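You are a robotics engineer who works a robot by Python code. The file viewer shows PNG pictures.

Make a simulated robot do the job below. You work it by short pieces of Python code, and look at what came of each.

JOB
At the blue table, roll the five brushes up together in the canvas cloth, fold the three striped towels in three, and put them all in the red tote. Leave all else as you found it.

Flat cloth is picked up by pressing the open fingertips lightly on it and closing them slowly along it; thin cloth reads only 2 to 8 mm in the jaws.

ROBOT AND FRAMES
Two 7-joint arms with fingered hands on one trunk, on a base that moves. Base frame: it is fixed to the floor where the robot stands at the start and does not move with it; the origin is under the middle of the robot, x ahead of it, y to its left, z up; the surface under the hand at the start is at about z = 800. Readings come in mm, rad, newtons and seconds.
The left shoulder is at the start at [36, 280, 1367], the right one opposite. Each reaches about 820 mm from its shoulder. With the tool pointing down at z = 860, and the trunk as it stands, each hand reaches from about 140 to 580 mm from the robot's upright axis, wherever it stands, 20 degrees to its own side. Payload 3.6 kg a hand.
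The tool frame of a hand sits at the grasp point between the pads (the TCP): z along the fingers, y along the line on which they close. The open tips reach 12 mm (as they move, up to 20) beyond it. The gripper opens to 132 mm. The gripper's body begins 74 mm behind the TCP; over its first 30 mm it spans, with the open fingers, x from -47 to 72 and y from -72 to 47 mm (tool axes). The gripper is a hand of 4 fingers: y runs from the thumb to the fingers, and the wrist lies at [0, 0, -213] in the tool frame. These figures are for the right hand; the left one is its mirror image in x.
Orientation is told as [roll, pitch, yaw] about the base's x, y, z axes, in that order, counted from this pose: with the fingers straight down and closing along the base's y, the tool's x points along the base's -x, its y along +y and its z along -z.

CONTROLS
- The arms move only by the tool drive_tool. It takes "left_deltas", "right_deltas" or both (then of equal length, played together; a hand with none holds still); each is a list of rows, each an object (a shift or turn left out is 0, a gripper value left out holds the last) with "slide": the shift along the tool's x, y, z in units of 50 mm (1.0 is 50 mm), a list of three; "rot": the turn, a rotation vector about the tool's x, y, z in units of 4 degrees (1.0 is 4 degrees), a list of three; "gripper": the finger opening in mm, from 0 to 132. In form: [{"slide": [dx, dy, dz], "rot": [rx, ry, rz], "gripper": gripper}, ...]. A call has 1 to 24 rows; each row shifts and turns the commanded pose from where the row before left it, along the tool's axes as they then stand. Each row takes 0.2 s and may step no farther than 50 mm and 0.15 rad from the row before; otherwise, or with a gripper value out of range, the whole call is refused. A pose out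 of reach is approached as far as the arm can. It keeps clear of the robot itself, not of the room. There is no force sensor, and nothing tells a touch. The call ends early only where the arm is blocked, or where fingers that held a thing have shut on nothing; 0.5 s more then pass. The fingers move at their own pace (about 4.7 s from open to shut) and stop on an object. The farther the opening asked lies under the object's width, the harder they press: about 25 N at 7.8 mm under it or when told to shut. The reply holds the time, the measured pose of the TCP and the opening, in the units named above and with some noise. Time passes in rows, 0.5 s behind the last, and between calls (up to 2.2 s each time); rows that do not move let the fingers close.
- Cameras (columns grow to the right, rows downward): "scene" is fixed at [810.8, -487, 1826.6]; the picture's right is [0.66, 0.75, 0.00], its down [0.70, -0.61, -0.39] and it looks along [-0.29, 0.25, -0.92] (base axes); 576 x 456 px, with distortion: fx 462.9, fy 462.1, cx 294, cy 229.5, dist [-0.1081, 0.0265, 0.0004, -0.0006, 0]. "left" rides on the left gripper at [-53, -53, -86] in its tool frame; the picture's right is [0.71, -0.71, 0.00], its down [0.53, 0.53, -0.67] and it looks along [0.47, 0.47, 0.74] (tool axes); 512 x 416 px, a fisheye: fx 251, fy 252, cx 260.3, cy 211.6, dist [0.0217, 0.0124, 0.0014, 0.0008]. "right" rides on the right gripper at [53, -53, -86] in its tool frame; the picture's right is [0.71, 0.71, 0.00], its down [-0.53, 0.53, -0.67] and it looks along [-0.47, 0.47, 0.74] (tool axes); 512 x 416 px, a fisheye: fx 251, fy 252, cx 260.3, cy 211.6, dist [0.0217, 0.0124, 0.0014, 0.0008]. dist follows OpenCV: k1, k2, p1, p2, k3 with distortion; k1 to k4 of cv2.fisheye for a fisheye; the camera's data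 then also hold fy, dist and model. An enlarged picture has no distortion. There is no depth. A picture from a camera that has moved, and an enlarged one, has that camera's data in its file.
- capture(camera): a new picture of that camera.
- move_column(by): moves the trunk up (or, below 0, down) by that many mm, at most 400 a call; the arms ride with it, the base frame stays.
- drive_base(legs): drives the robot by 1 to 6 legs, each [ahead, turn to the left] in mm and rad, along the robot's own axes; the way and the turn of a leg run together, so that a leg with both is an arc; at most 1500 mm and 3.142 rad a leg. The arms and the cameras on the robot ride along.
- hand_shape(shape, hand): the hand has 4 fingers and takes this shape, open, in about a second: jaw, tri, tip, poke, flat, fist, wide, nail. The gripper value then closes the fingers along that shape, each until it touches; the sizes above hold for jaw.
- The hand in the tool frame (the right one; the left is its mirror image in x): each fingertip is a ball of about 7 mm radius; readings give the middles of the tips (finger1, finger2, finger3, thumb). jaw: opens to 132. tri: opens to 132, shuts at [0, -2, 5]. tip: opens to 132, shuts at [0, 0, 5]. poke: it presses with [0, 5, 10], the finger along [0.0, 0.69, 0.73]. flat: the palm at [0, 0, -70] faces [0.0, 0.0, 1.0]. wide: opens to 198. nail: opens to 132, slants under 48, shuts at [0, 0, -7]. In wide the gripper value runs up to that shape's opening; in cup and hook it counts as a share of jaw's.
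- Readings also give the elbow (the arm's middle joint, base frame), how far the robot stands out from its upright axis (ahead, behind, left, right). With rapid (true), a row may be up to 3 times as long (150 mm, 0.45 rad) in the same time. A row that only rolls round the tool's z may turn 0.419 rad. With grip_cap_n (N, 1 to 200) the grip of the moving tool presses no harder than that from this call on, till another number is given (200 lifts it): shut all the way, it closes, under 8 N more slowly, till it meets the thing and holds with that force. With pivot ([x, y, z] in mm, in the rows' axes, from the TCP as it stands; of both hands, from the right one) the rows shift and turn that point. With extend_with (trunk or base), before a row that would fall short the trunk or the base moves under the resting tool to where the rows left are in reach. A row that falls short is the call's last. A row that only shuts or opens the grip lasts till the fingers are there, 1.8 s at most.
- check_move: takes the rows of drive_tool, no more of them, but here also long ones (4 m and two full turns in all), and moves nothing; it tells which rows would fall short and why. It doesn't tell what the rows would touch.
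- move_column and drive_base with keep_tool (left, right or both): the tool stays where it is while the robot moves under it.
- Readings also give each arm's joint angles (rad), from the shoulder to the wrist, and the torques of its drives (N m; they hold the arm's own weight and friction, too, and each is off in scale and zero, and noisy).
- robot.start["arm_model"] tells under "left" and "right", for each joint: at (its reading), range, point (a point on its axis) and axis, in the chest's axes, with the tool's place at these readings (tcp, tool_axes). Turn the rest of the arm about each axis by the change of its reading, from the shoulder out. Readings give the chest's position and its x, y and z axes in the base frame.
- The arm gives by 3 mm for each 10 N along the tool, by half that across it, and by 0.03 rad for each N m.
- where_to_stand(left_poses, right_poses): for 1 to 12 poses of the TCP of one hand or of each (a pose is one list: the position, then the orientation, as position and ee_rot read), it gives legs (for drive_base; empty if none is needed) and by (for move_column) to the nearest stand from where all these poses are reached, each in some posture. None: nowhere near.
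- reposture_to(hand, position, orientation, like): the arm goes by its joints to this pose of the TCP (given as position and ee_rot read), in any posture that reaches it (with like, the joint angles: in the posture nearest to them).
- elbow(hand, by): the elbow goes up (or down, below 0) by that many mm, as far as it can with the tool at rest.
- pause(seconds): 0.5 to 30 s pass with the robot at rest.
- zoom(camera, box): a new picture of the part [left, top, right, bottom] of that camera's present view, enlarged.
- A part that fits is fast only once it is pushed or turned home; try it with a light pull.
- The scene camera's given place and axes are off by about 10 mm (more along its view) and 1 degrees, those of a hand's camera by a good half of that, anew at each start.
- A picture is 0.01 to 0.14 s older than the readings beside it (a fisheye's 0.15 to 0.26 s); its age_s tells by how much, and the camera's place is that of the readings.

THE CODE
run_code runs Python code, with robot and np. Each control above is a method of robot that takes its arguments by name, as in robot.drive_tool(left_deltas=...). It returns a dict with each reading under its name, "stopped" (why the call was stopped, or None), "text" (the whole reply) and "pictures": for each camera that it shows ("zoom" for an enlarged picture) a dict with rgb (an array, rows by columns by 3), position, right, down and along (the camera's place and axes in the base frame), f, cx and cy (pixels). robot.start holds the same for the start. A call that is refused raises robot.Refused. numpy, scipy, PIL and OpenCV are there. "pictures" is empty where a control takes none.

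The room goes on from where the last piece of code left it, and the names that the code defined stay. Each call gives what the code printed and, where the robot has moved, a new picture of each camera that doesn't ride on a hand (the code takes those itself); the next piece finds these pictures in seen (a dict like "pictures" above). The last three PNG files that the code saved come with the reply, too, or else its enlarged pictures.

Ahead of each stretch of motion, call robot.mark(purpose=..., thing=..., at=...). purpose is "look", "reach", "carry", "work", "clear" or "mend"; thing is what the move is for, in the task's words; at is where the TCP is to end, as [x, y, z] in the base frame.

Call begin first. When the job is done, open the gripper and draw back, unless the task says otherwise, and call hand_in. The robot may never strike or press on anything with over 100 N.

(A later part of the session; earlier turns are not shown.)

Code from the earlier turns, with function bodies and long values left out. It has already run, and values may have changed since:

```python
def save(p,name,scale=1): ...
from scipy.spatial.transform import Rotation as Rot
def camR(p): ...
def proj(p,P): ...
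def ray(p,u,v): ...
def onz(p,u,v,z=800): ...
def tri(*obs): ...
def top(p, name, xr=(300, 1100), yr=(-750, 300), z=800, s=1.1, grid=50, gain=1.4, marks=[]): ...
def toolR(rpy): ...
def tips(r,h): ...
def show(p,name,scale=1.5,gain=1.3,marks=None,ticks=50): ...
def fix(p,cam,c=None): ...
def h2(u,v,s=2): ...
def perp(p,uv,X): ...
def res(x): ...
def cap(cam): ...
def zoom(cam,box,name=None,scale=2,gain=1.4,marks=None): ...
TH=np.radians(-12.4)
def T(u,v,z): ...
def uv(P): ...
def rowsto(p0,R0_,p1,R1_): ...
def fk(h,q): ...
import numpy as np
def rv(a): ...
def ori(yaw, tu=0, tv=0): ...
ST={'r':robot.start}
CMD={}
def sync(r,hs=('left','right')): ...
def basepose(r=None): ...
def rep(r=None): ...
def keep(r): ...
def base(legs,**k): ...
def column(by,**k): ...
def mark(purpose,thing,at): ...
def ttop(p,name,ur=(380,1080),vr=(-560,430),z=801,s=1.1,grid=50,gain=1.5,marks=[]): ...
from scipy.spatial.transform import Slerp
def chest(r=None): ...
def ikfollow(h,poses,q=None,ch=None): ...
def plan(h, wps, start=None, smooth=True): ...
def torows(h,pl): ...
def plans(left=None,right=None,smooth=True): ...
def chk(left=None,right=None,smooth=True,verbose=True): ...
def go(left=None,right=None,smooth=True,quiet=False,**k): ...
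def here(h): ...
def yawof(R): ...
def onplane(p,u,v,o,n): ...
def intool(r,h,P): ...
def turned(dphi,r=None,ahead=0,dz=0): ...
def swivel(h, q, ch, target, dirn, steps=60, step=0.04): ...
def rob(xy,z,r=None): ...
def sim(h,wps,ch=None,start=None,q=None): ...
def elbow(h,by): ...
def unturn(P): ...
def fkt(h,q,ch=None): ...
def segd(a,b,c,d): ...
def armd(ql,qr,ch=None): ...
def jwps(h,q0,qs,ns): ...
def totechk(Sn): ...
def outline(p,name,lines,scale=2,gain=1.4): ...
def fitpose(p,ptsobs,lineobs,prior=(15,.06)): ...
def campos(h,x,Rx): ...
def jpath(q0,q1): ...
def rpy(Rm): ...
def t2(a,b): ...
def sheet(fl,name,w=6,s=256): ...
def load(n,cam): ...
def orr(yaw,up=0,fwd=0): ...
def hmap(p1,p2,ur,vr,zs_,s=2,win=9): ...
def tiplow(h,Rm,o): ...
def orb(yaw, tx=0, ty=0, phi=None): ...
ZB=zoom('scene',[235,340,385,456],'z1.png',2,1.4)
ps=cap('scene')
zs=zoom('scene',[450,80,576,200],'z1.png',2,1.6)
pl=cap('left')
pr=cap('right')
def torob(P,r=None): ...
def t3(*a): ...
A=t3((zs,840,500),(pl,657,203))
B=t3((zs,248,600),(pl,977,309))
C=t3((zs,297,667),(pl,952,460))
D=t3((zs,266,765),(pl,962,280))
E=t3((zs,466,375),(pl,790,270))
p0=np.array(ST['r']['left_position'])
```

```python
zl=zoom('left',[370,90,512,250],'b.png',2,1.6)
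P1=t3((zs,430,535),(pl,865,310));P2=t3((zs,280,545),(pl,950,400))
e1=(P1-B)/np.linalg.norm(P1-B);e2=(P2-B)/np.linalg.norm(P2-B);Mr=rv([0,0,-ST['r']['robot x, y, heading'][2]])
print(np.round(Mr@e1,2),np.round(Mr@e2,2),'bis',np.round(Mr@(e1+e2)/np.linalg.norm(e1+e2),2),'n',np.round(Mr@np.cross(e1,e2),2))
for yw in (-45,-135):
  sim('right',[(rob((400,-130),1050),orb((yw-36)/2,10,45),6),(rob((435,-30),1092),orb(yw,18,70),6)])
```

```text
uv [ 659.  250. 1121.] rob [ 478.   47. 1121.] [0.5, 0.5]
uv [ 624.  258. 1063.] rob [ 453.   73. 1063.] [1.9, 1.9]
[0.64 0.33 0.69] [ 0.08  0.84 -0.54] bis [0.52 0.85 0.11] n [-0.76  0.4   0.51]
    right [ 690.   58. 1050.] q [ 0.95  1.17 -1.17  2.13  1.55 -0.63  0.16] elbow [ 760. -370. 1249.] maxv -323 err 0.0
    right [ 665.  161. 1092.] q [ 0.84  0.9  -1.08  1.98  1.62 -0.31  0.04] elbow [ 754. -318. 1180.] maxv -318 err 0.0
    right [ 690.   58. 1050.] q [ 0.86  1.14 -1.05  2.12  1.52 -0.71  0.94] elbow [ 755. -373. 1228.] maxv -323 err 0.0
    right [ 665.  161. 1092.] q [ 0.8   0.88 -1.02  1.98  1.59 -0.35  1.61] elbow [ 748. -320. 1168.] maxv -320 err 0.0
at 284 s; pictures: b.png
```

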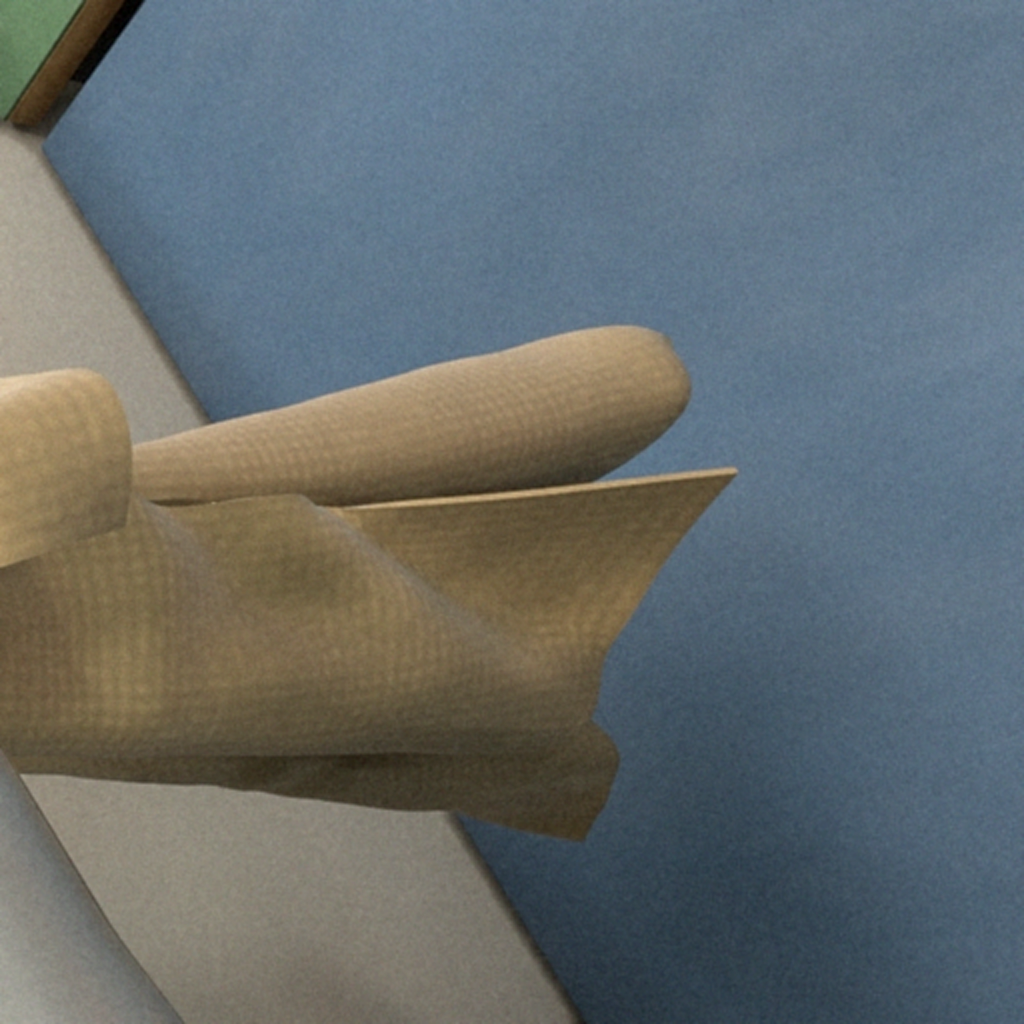

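```python
def orzc(h,z,c):
    # tool z along z, camera toward c (base frame)
    z=np.array(z,float);z/=np.linalg.norm(z);c=np.array(c,float);c-=z*(c@z);c/=np.linalg.norm(c);w=np.cross(z,c)
    if h=='right': x=(c+w)/2**.5;y=(-c+w)/2**.5
    else: x=(-c+w)/2**.5;y=(-c-w)/2**.5
    M_=np.stack([x,y,z],1);assert np.linalg.det(M_)>.99;return M_
zb_=Mr.T@np.array([0.48,0.87,-0.05]);zb_/=np.linalg.norm(zb_);Rg=orzc('right',zb_,np.cross(e1,e2))
Pg=uv(B+16*zb_);Pp=uv(B-38*zb_)
Rm_=Slerp([0,1],Rot.from_matrix([CMD['right'][1],Rg]))(.55).as_matrix()
w=[((632,50,1040),Rm_,7,[30]+[None]*6),(Pp,Rg,6),(None,None,1)]
sim('right',w+[(Pg,None,4)]);chk(right=w)
mark('mend','canvas cloth',Pg)
r=go(right=w)
pr=cap('right');show(pr,'r.png',2,1.5,marks=[B])
pl=cap('left');show(pl,'l.png',2,1.5,marks=[B])
zs=zoom('scene',[420,80,560,200],'z1.png',2,1.6,marks=[B])
```

```text
right [ 632   50 1040] q [ 0.81  1.12 -1.11  2.33  1.13 -0.69  0.98] elbow [ 750. -377. 1215.] maxv -319 err 0.0
    right [ 645.  183. 1091.] q [ 0.42  0.58 -0.79  2.03  0.74 -0.3   1.3 ] elbow [ 660. -314. 1053.] maxv -314 err 0.0
    right None q [ 0.42  0.58 -0.79  2.03  0.74 -0.3   1.3 ] elbow [ 660. -314. 1053.] maxv -314 err 0.0
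    right [ 642.  237. 1089.] q [ 0.5   0.43 -0.81  1.87  0.7  -0.31  1.29] elbow [ 656. -260. 1046.] maxv -260 err 0.0
right rows 14 max step 31.4 rot 0.154 model: q [ 0.42  0.58 -0.79  2.03  0.74 -0.3   1.3 ] elbow [ 660. -314. 1053.] max v -314 min z 1053 err 0.0
['every row is in reach']
Traceback (most recent call last):
  File "code117", line 13, in <module>
    r=go(right=w)
Refused: row 1 steps farther than a row can; nothing moved
at 284 s; pictures: scene
```

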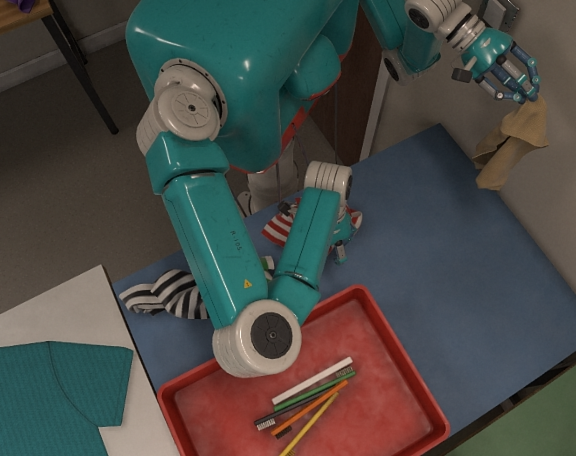

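```python
w=[((632,50,1040),Rm_,8,[30]+[None]*7),(Pp,Rg,7),(None,None,1)]
r=go(right=w)
pr=cap('right');show(pr,'r.png',2,1.5,marks=[B])
pl=cap('left');show(pl,'l.png',2,1.5,marks=[B])
zs=zoom('scene',[420,80,560,200],'z1.png',2,1.6,marks=[B])
```

```text
t 288.1 stopped None base [283.1 -49.8  32.9] chest [ 288.  -49. 1290.] out [490.0, 260.0, 350.0, 500.0]
  left [ 642.7  265.6 1250.6] err [ 1.7  1.1 -0.3] 0.001 open 2.9 elbow [ 359.  272. 1063.] q [ 0.69 -0.04 -0.48  2.31 -0.29 -1.78  1.35]
  right [ 646.4  183.8 1091.7] err [0.9 0.5 0.3] 0.004 open 29.2 elbow [ 661. -313. 1053.] q [ 0.42  0.58 -0.79  2.04  0.74 -0.31  1.3 ]
at 288 s; pictures: scene, r.png, l.png, z1.png
```

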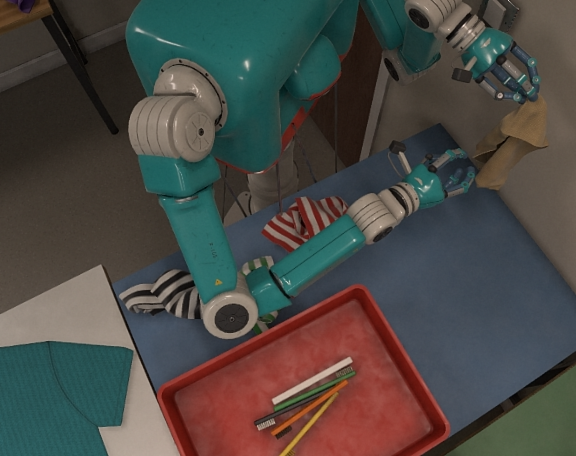

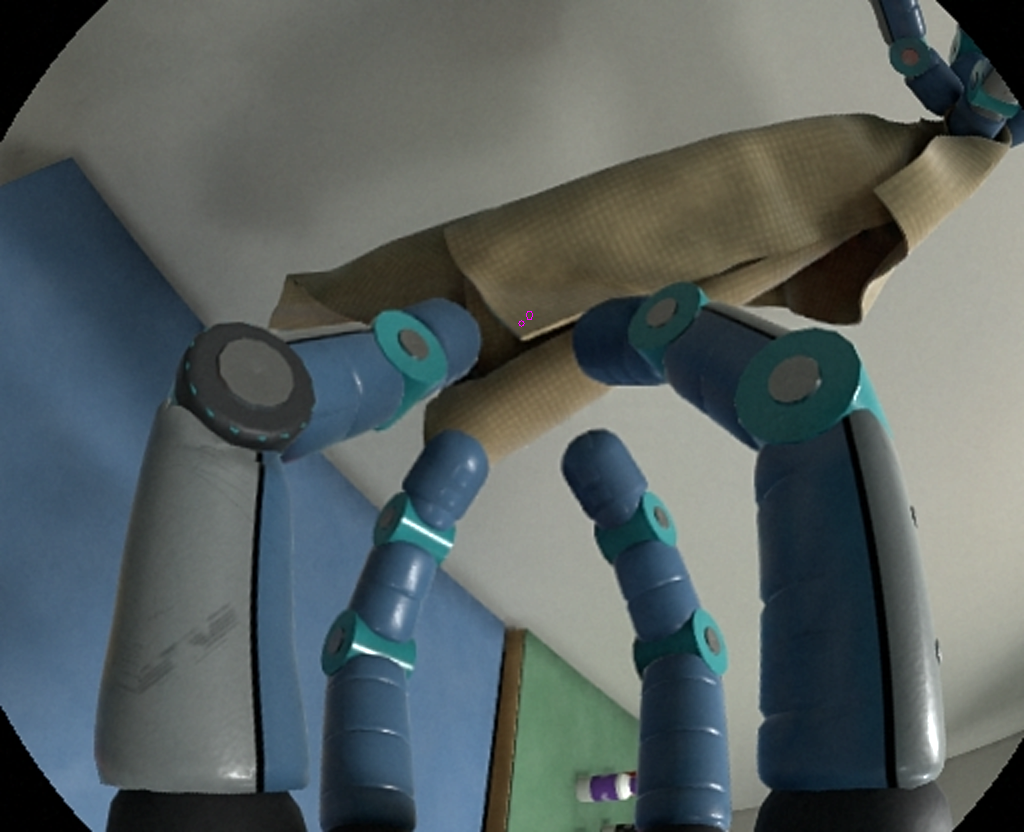

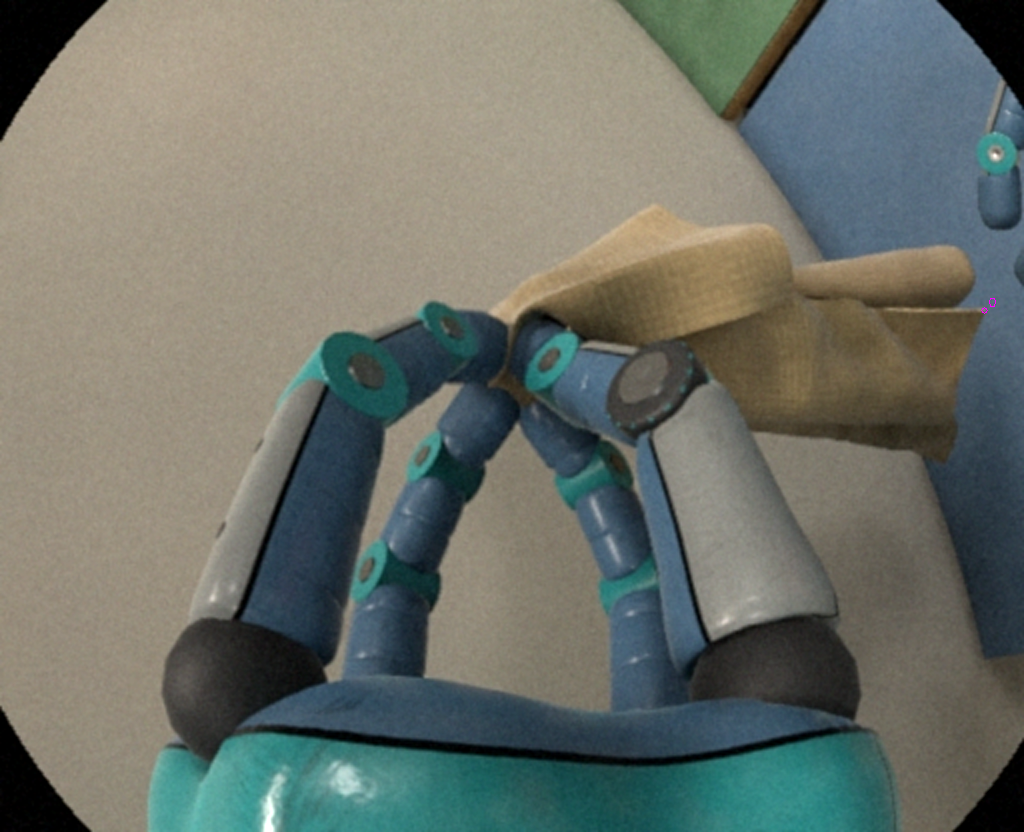

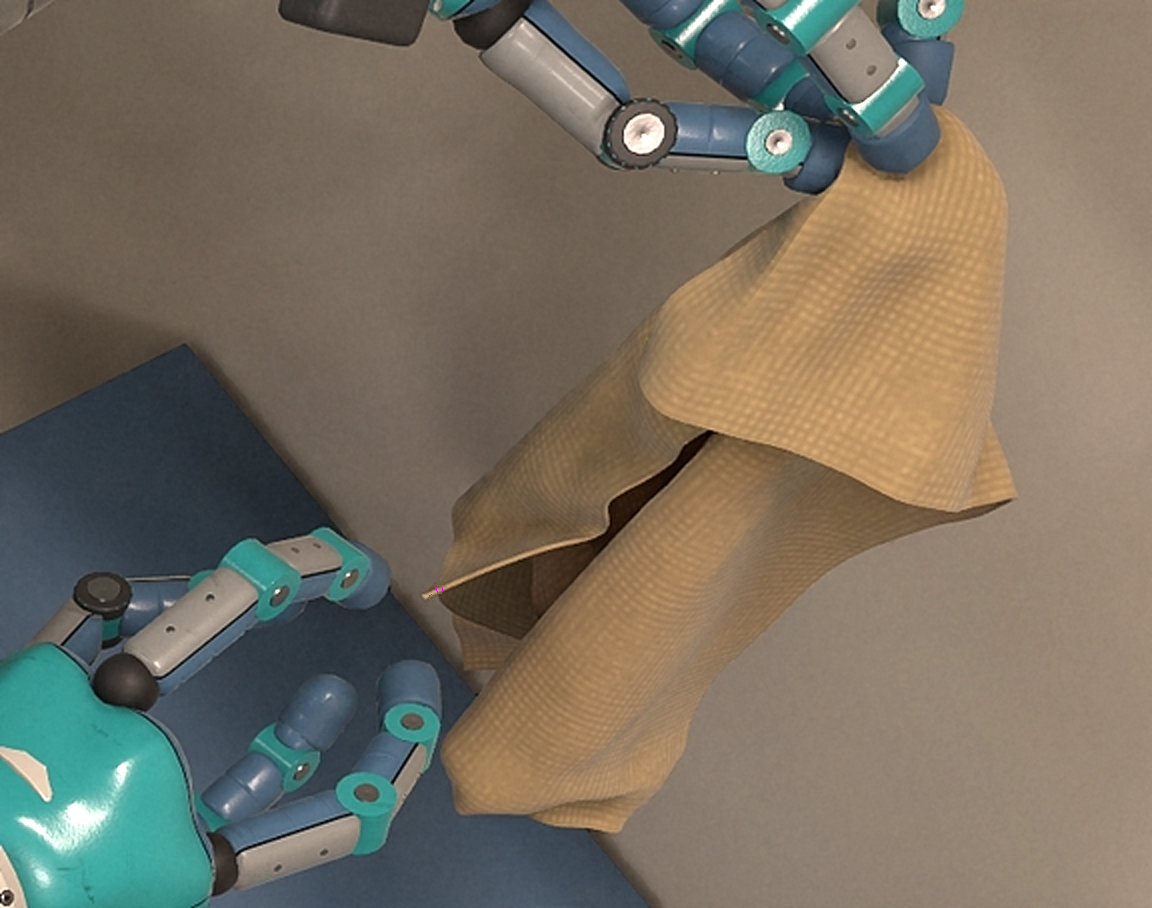

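```python
B=t3((pr,521,337),(pl,984,311),(zs,424,597))
Pg=uv(B+18*zb_)
r=go(right=[(Pg,None,5),(None,None,1)])
pr=cap('right');show(pr,'r.png',2,1.5)
zs=zoom('scene',[420,80,560,200],'z1.png',2,1.6)
```

```text
uv [ 643.  220. 1089.] rob [ 449.   31. 1089.] [2.4, 1.6, 1.5]
t 289.4 stopped None base [283.1 -49.8  32.9] chest [ 287.  -49. 1290.] out [490.0, 260.0, 350.0, 450.0]
  left [ 642.3  265.6 1250.6] err [ 1.4  1.1 -0.3] 0.001 open 2.9 elbow [ 359.  272. 1063.] q [ 0.69 -0.04 -0.48  2.31 -0.29 -1.78  1.35]
  right [ 642.3  239.3 1087.5] err [ 0.4  1.4 -0.5] 0.004 open 29.2 elbow [ 657. -258. 1046.] q [ 0.5   0.42 -0.81  1.88  0.71 -0.32  1.28]
at 290 s; pictures: scene, r.png, z1.png
```

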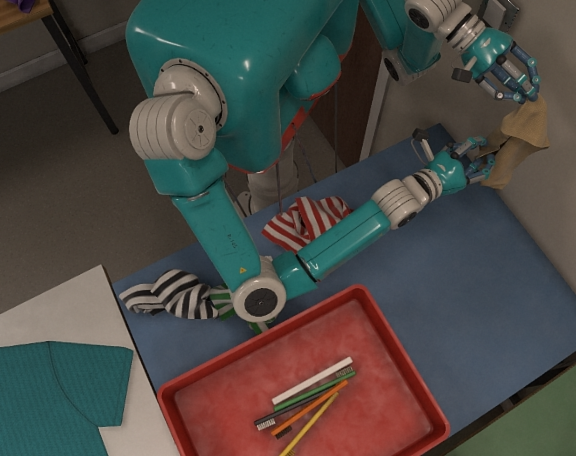

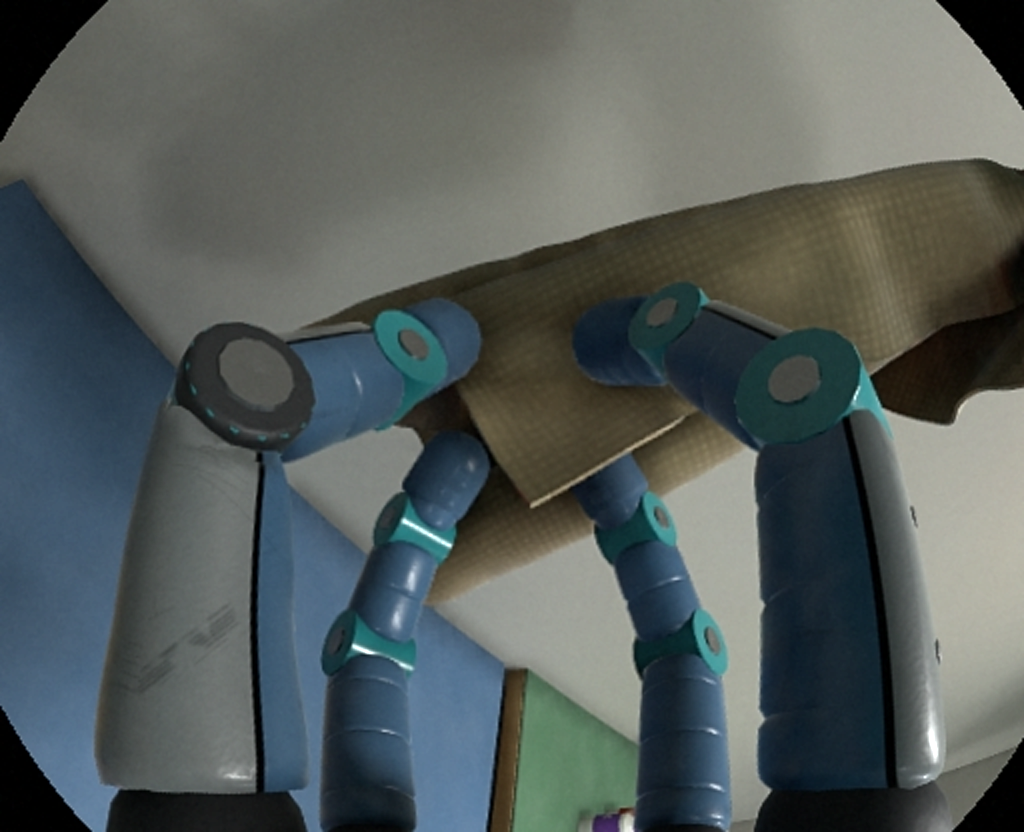

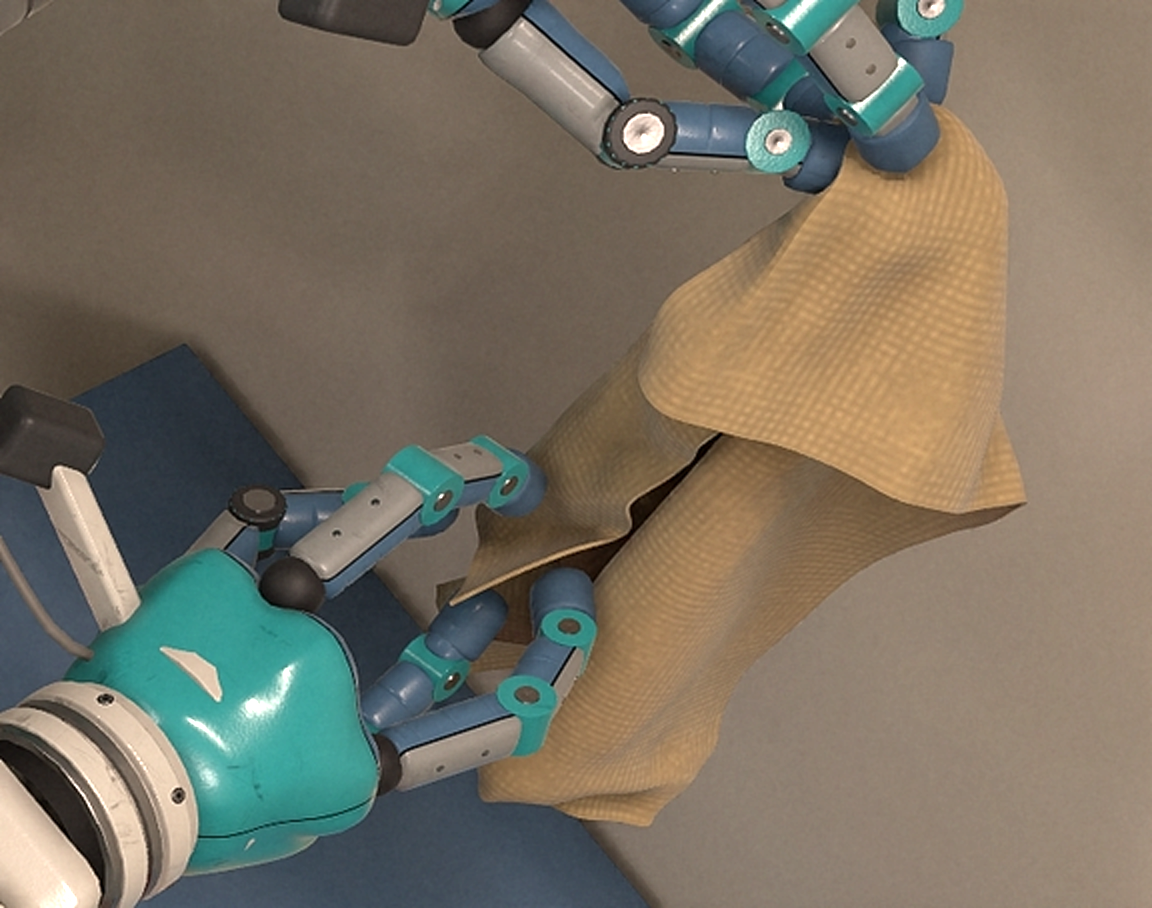

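```python
def dirv(az,pitch,phi=None):
    # unit vector in the base frame from an azimuth in the robot's frame and a pitch below level
    phi=basepose()[2] if phi is None else phi;a=np.radians(az+phi)+TH;p=np.radians(pitch);return np.array([np.cos(a)*np.cos(p),np.sin(a)*np.cos(p),-np.sin(p)])
R1=orzc('right',dirv(62,15),dirv(165,-20));R2=orzc('right',dirv(60,35),dirv(165,-5))
wr=[(rob((455,-70),1140),R1,5),(rob((455,-110),1245),R2,6),(None,None,1)]
wl=[(rob((468,72),1225),orb(-45,68,-14),5),(rob((455,5),1118),orb(-45,62,-25),6),(None,None,1)]
sim('right',wr);sim('left',wl);chk(left=wl,right=wr)
r=go(right=[(None,None,1,0)],grip_cap_n=12,quiet=True)
mark('mend','canvas cloth',wr[1][0])
r=go(left=wl,right=wr)
pr=cap('right');show(pr,'r.png',2,1.5)
pl=cap('left');show(pl,'l.png',2,1.5)
zs=zoom('scene',[390,100,576,270],'z1.png',2,1.6)
```

```text
right [ 703.  139. 1140.] q [ 0.68  0.95 -0.82  2.14  0.99 -0.42  1.25] elbow [ 738. -353. 1163.] maxv -284 err 0.0
    right [ 725.  105. 1245.] q [ 1.18  1.2  -0.86  2.17  1.49 -0.81  0.96] elbow [ 772. -350. 1311.] maxv -350 err 0.0
    right None q [ 1.18  1.2  -0.86  2.17  1.49 -0.81  0.96] elbow [ 772. -350. 1311.] maxv -350 err 0.0
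    left [ 637.  265. 1225.] q [ 0.6  -0.02 -0.49  2.33 -0.26 -1.72  1.37] elbow [ 337.  271. 1045.] maxv 273 err 0.0
    left [ 662.  202. 1118.] q [ 0.34 -0.03 -0.67  2.18 -0.25 -1.36  1.55] elbow [ 272.  236. 1004.] maxv 267 err 0.0
    left None q [ 0.34 -0.03 -0.67  2.18 -0.25 -1.36  1.55] elbow [ 272.  236. 1004.] maxv 236 err 0.0
left rows 12 max step 29.6 rot 0.034 model: q [ 0.34 -0.03 -0.67  2.18 -0.25 -1.36  1.55] elbow [ 272.  236. 1004.] max v 273 min z 1004 err 0.0
right rows 12 max step 31.2 rot 0.083 model: q [ 1.18  1.2  -0.86  2.17  1.49 -0.81  0.96] elbow [ 772. -350. 1311.] max v -284 min z 1063 err 0.0
['every row is in reach']
t 294.9 stopped None base [283.1 -49.8  32.9] chest [ 288.  -50. 1290.] out [470.0, 260.0, 340.0, 580.0]
  left [ 664.1  200.7 1118.8] err [ 1.7 -1.   0.8] 0.010 open 2.9 elbow [ 273.  233. 1003.] q [ 0.34 -0.04 -0.66  2.18 -0.25 -1.35  1.53]
  right [ 725.4  106.3 1242.7] err [ 0.5  1.2 -2.3] 0.012 open 0.0 elbow [ 773. -348. 1311.] q [ 1.19  1.19 -0.86  2.16  1.51 -0.82  0.95]
at 296 s; pictures: scene, r.png, l.png, z1.png
```

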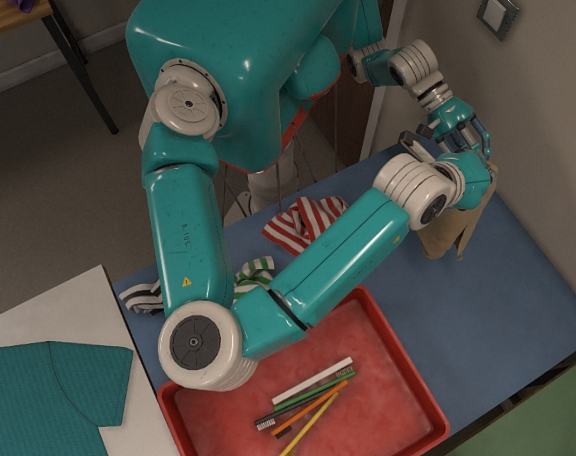

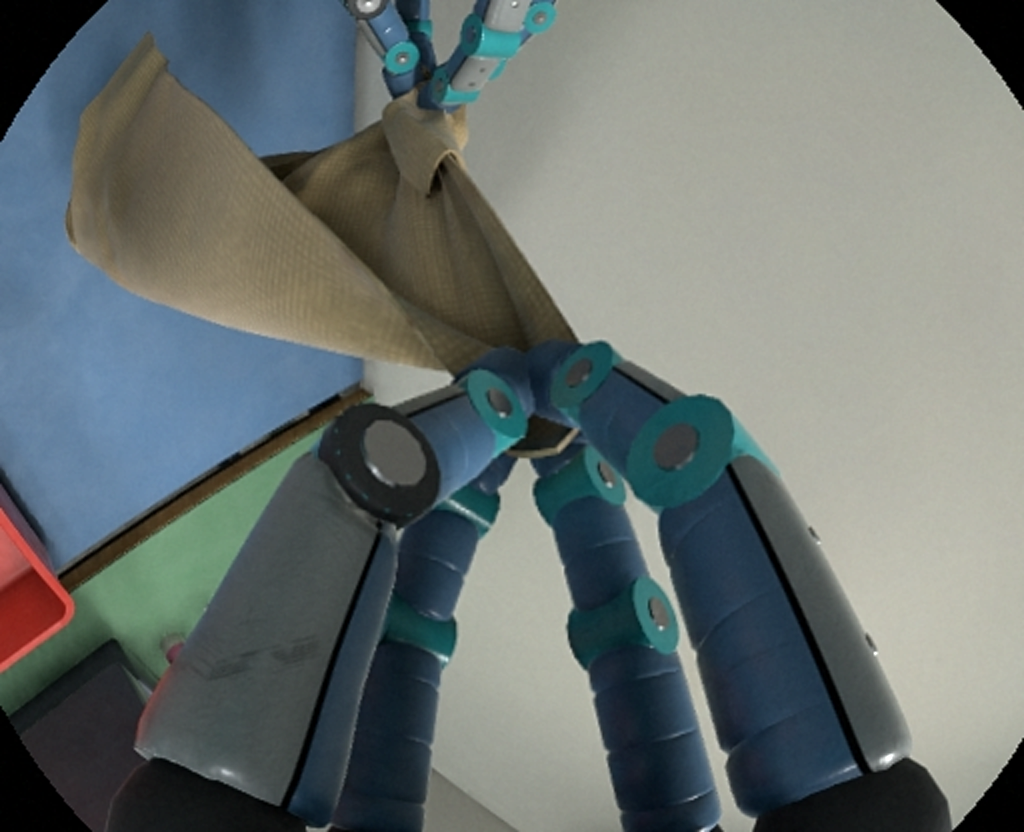

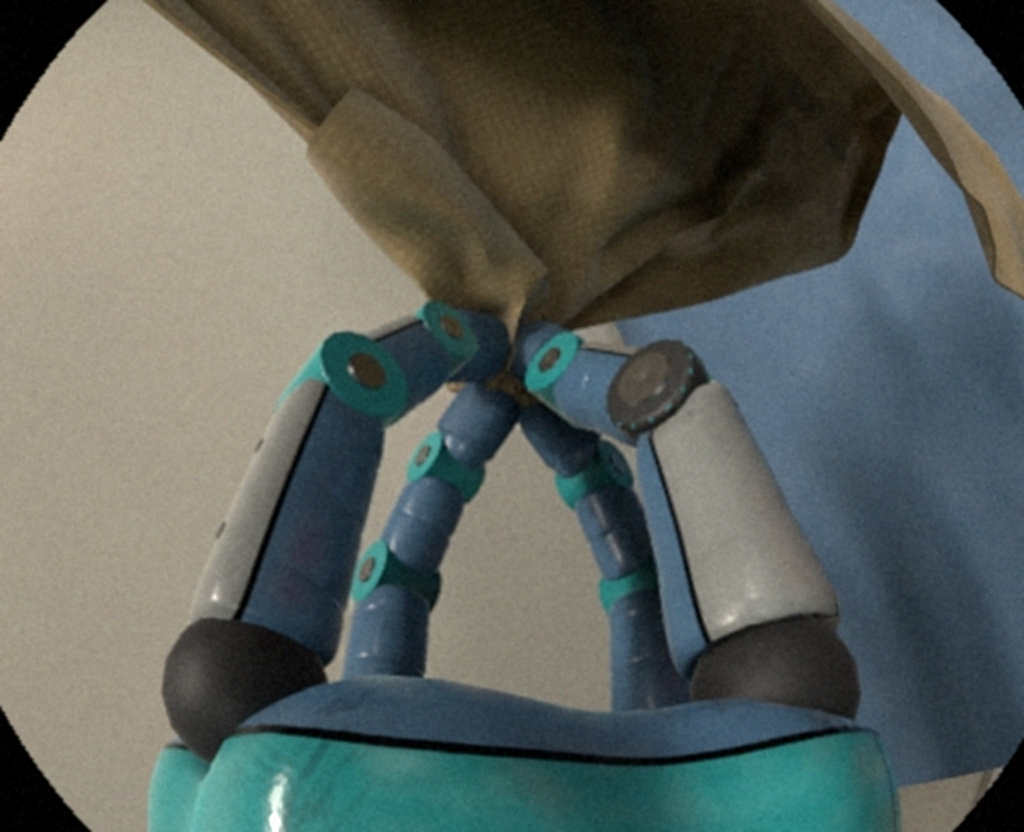

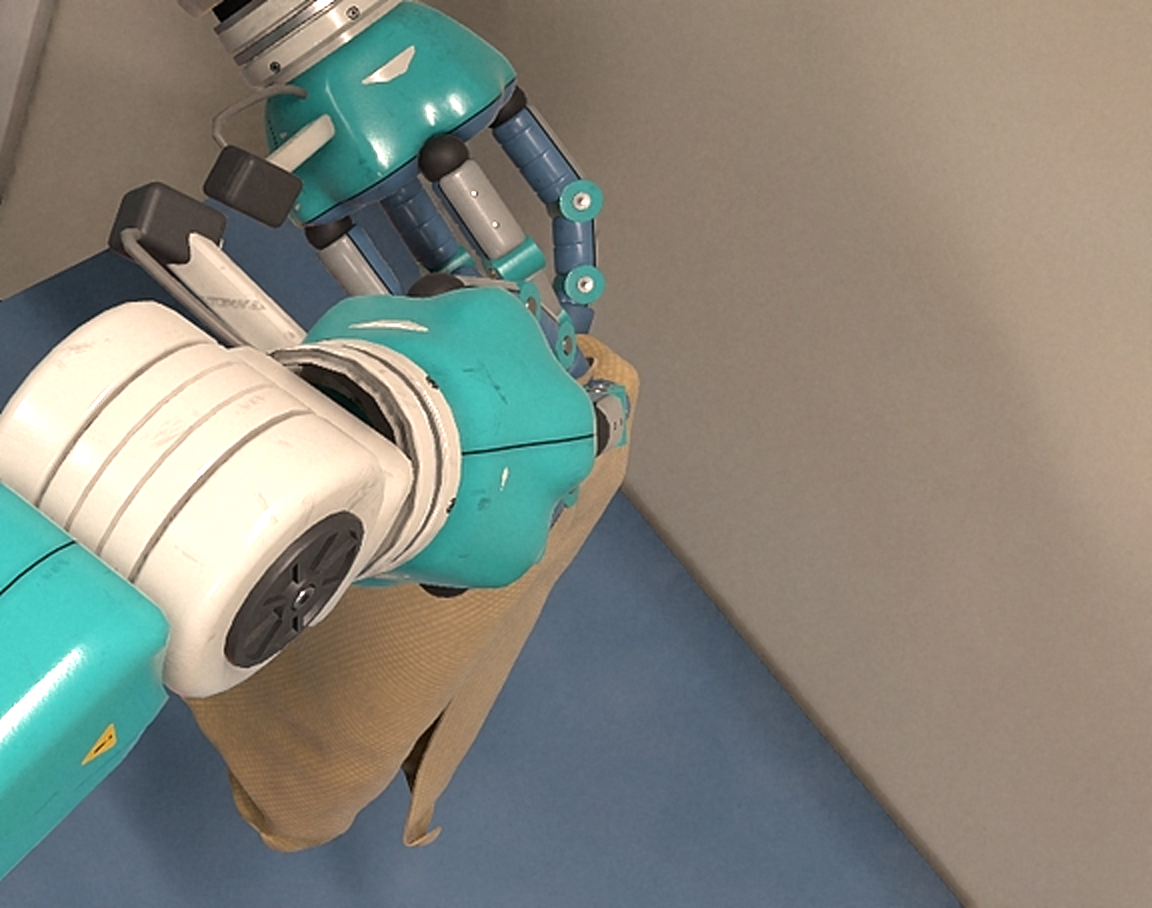

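```python
RL1=orzc('left',dirv(-50,22),dirv(-150,-35))
wl=[(rob((455,0),1120),None,2,[30,None]),(None,None,3),(rob((425,25),1090),None,3),(rob((385,15),1000),RL1,7),(None,None,3)]
sim('left',wl);chk(left=wl)
mark('mend','canvas cloth',wl[3][0])
r=go(left=wl)
pr=cap('right');show(pr,'r.png',2,1.5)
pl=cap('left');show(pl,'l.png',2,1.5)
zs=zoom('scene',[370,130,520,280],'z1.png',2,1.6)
```

```text
left [ 665.  197. 1120.] q [ 0.34 -0.05 -0.67  2.17 -0.27 -1.36  1.53] elbow [ 275.  229. 1004.] maxv 230 err 0.0
    left None q [ 0.34 -0.05 -0.67  2.17 -0.27 -1.36  1.53] elbow [ 275.  229. 1004.] maxv 229 err 0.0
    left [ 626.  202. 1090.] q [ 0.2   0.04 -0.72  2.27 -0.29 -1.29  1.55] elbow [223. 234. 988.] maxv 234 err 0.0
    left [ 598.  172. 1000.] q [ 0.15  0.43 -0.76  2.16  0.3  -0.74  1.46] elbow [ 147.  327. 1005.] maxv 327 err 0.0
    left None q [ 0.15  0.43 -0.76  2.16  0.3  -0.74  1.46] elbow [ 147.  327. 1005.] maxv 327 err 0.0
left rows 18 max step 21.1 rot 0.065 model: q [ 0.15  0.43 -0.76  2.16  0.3  -0.74  1.46] elbow [ 147.  327. 1005.] max v 327 min z 985 err 0.0
['every row is in reach']
t 302.4 stopped None base [283.1 -49.8  32.9] chest [ 287.  -49. 1289.] out [470.0, 260.0, 460.0, 580.0]
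  left [599.4 173.  999.8] err [ 1.3  0.9 -0.2] 0.003 open 30.4 elbow [ 148.  327. 1005.] q [ 0.15  0.43 -0.76  2.16  0.3  -0.74  1.46]
  right [ 725.7  106.  1244.8] err [ 0.8  0.9 -0.2] 0.009 open 0.0 elbow [ 772. -349. 1311.] q [ 1.19  1.2  -0.86  2.16  1.51 -0.82  0.95]
at 304 s; pictures: scene, r.png, l.png, z1.png
```

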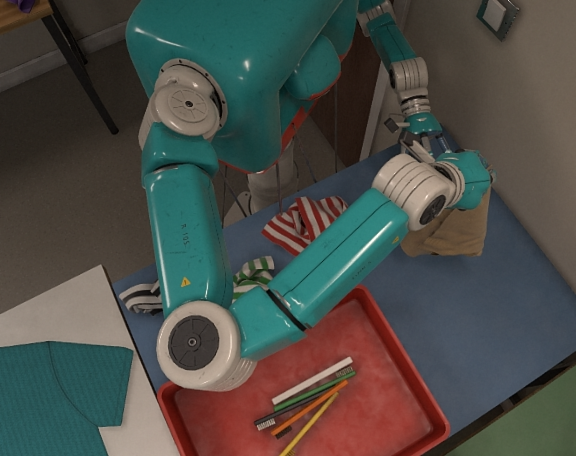

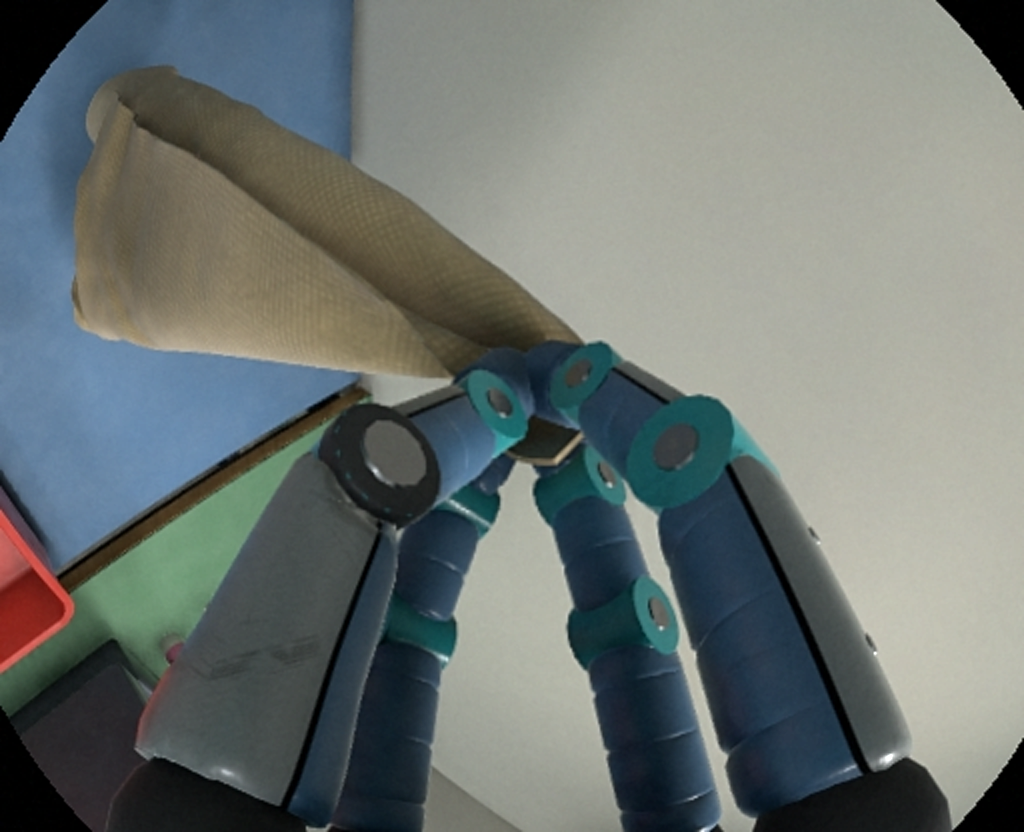

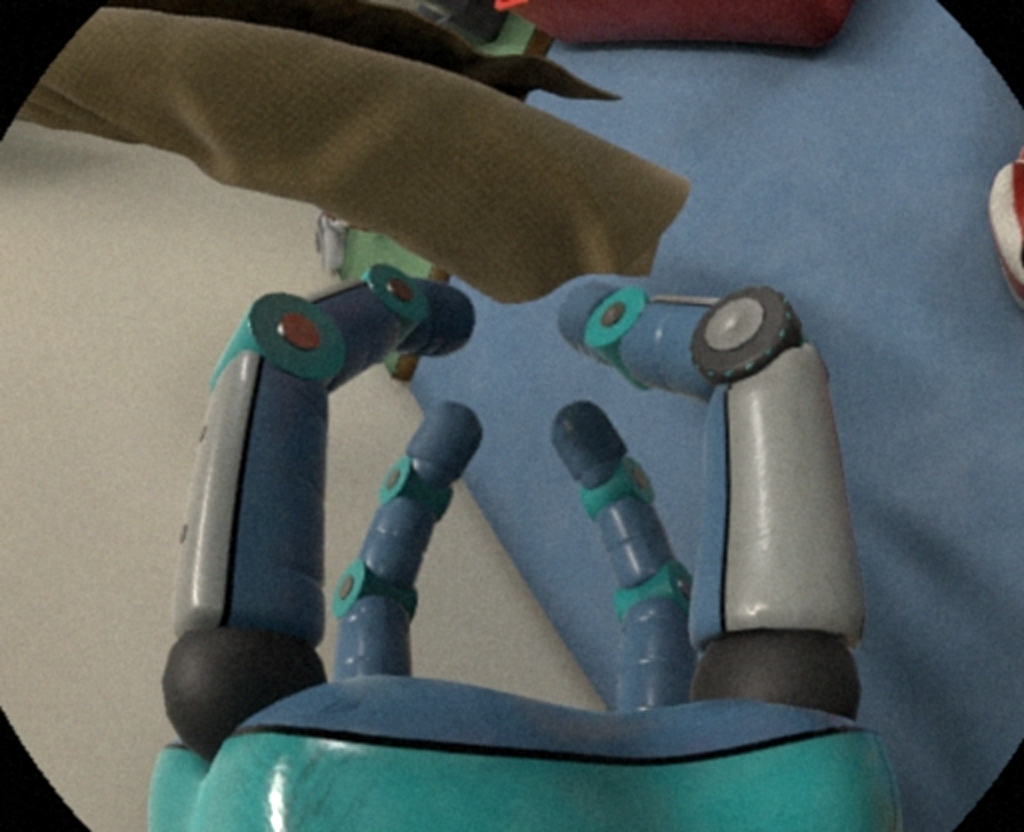

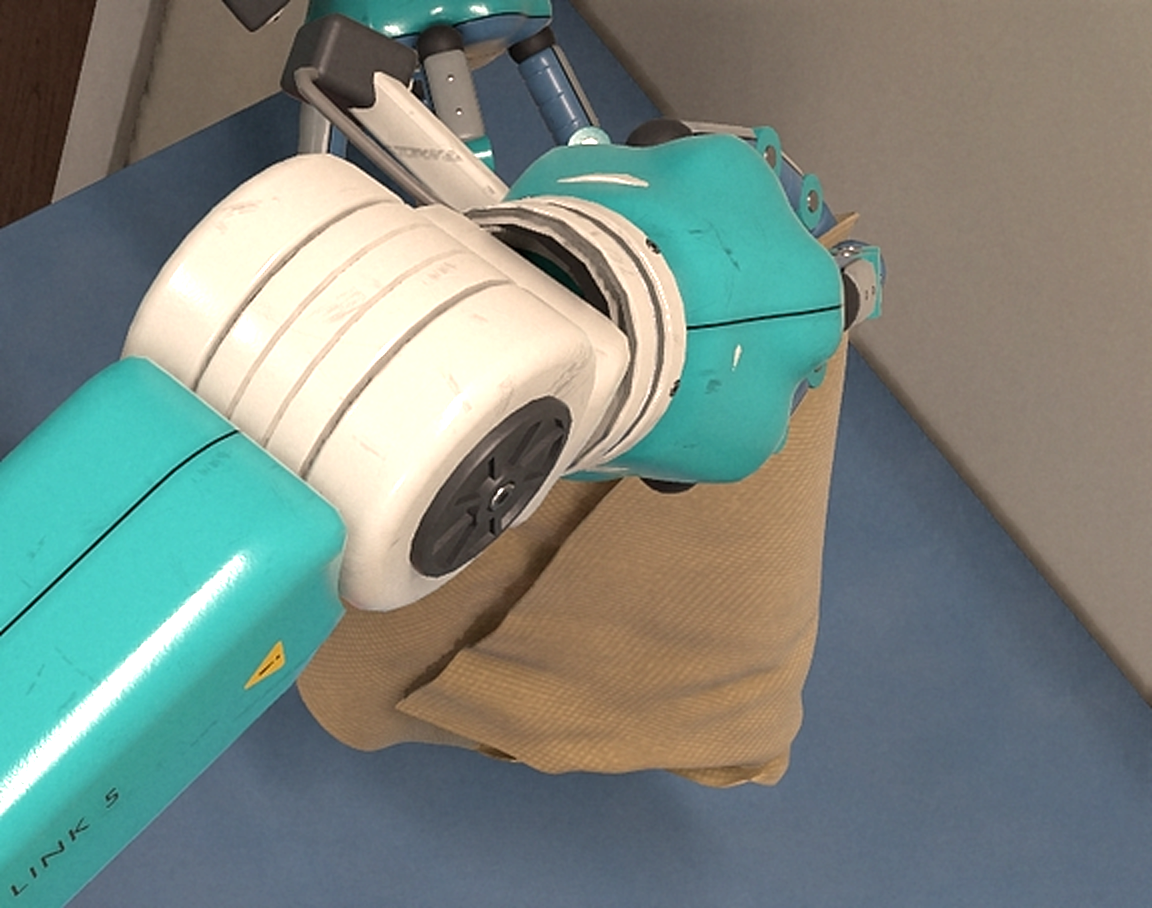

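```python
go0=go
def go(left=None,right=None,smooth=True,quiet=False,vmax=312,**k):
    o=plans(left,right,smooth)
    if 'left' in o:
        f=ikfollow('left',[(a,b) for a,b,c in o['left']]);m=max(a[1][1] for a in f);v0=uv(ST['r']['left_elbow'])[1]
        assert m<=max(vmax,v0+1),'left elbow would reach v=%d'%m
    for h,pl_ in o.items():
        rows=torows(h,pl_);lim=3 if k.get('rapid') else 1
        assert max(np.linalg.norm(d['slide']) for d in rows)<=lim and max(np.linalg.norm(d['rot'])*np.radians(4) for d in rows)<=.15*lim,'row too long '+h
    return go0(left=left,right=right,smooth=smooth,quiet=quiet,**k)
zl=zoom('left',[190,20,370,175],'l.png',2,2.2)
zr=zoom('right',[20,15,190,185],'r.png',2,1.8)
pl=cap('left');show(pl,'a.png',2,2.0)
```

```text
at 307 s; pictures: l.png, r.png, a.png
```

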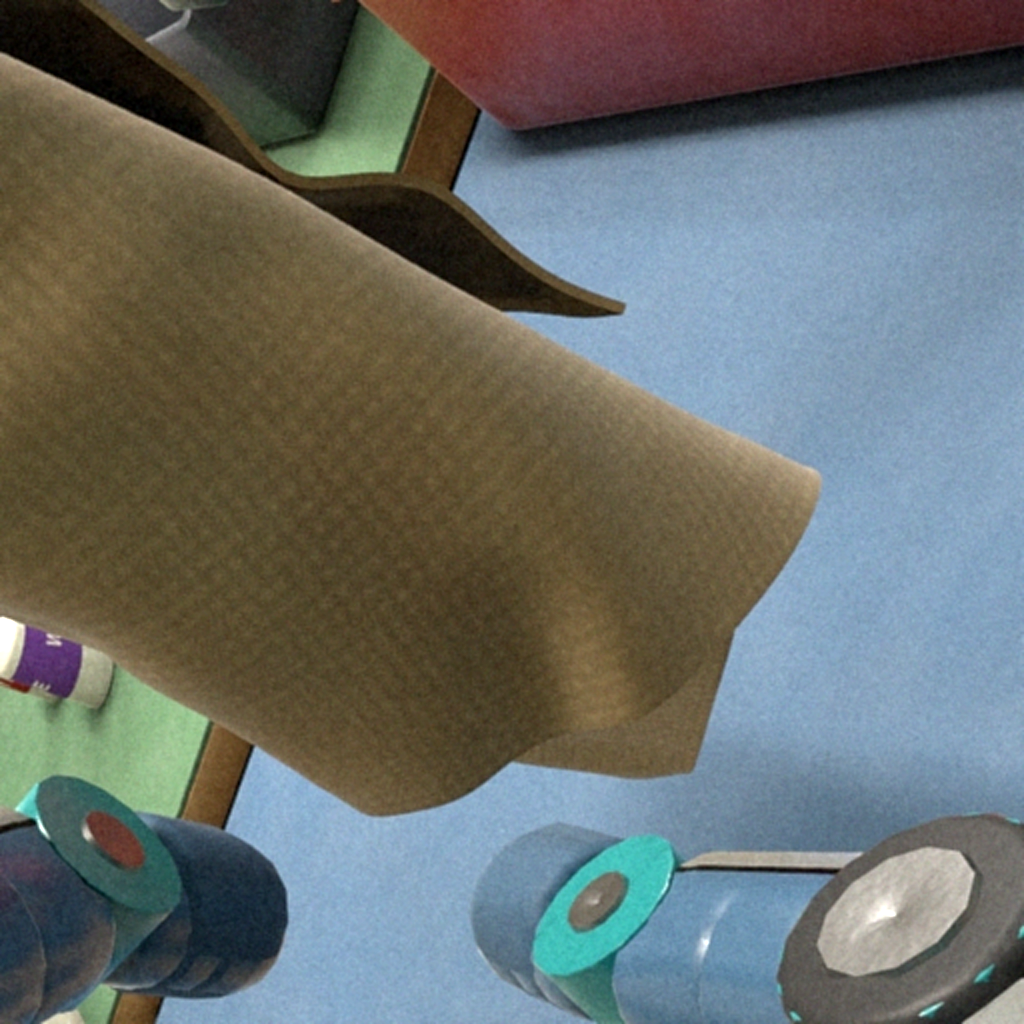

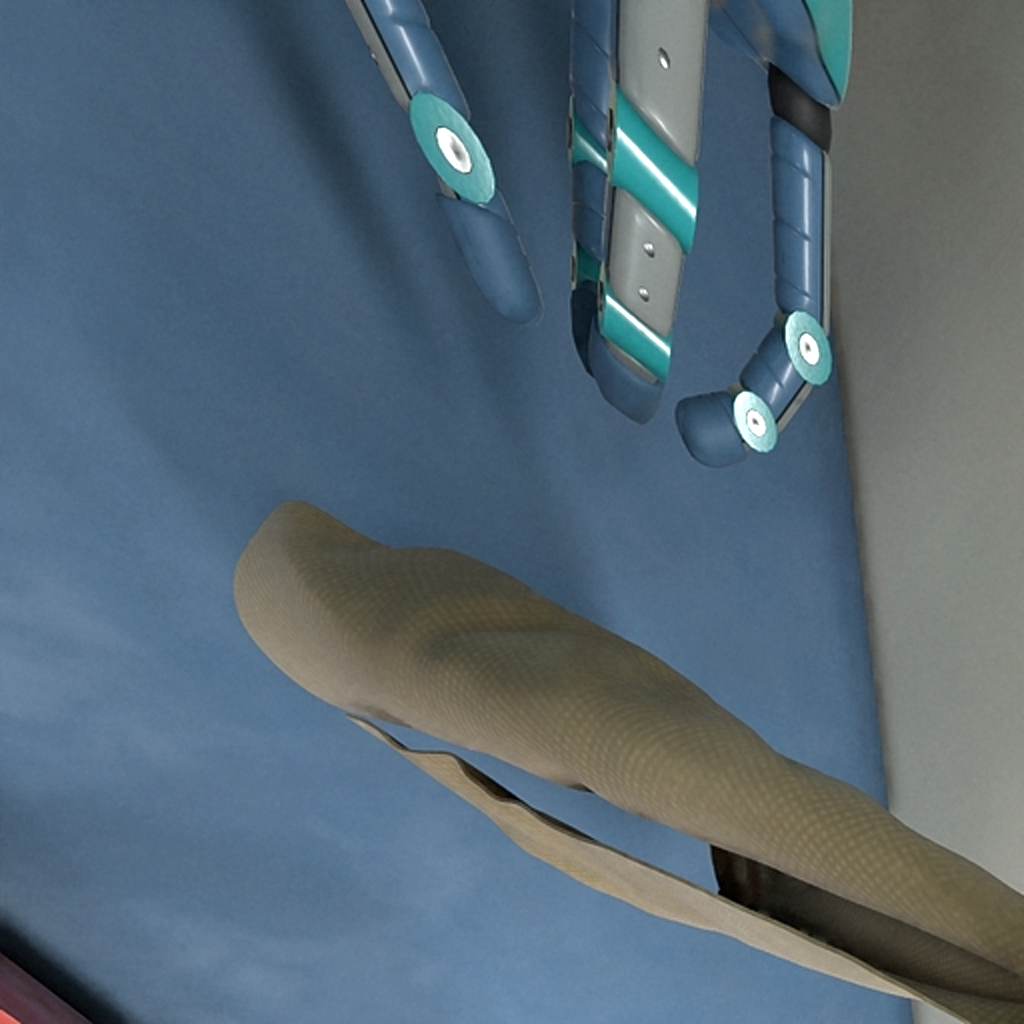

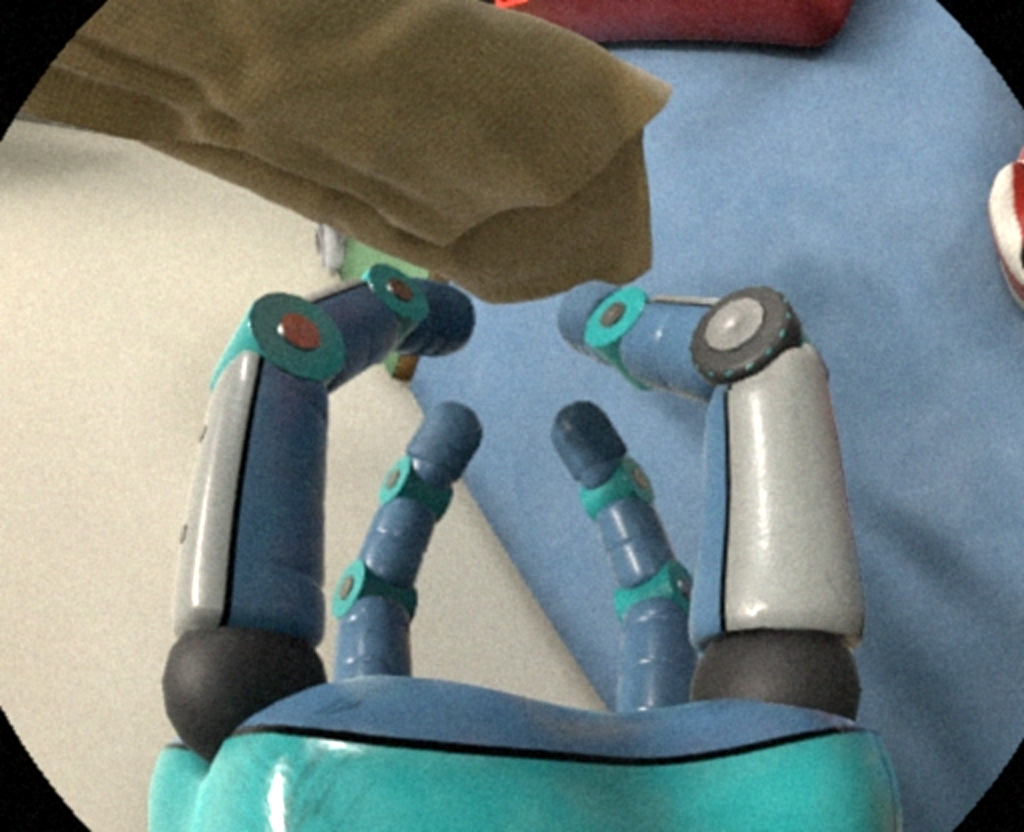

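```python
mark('mend','canvas cloth',rob((455,-110),1190))
r=go(right=[(rob((455,-110),1188),None,4),(None,None,6)])
pl=cap('left');show(pl,'l.png',2,2.0)
pr=cap('right');show(pr,'r.png',2,1.5)
zs=zoom('scene',[370,150,510,280],'z1.png',2,1.6)
```

```text
t 309.6 stopped None base [283.1 -49.8  32.9] chest [ 287.  -49. 1289.] out [470.0, 250.0, 460.0, 580.0]
  left [599.5 173.  999.8] err [ 1.4  1.  -0.2] 0.004 open 30.4 elbow [ 148.  327. 1005.] q [ 0.15  0.43 -0.76  2.16  0.3  -0.74  1.46]
  right [ 725.5  106.  1188.1] err [0.6 0.8 0.1] 0.009 open 0.0 elbow [ 770. -354. 1280.] q [ 1.07  1.17 -0.91  2.18  1.36 -0.74  0.96]
at 311 s; pictures: scene, l.png, r.png, z1.png
```

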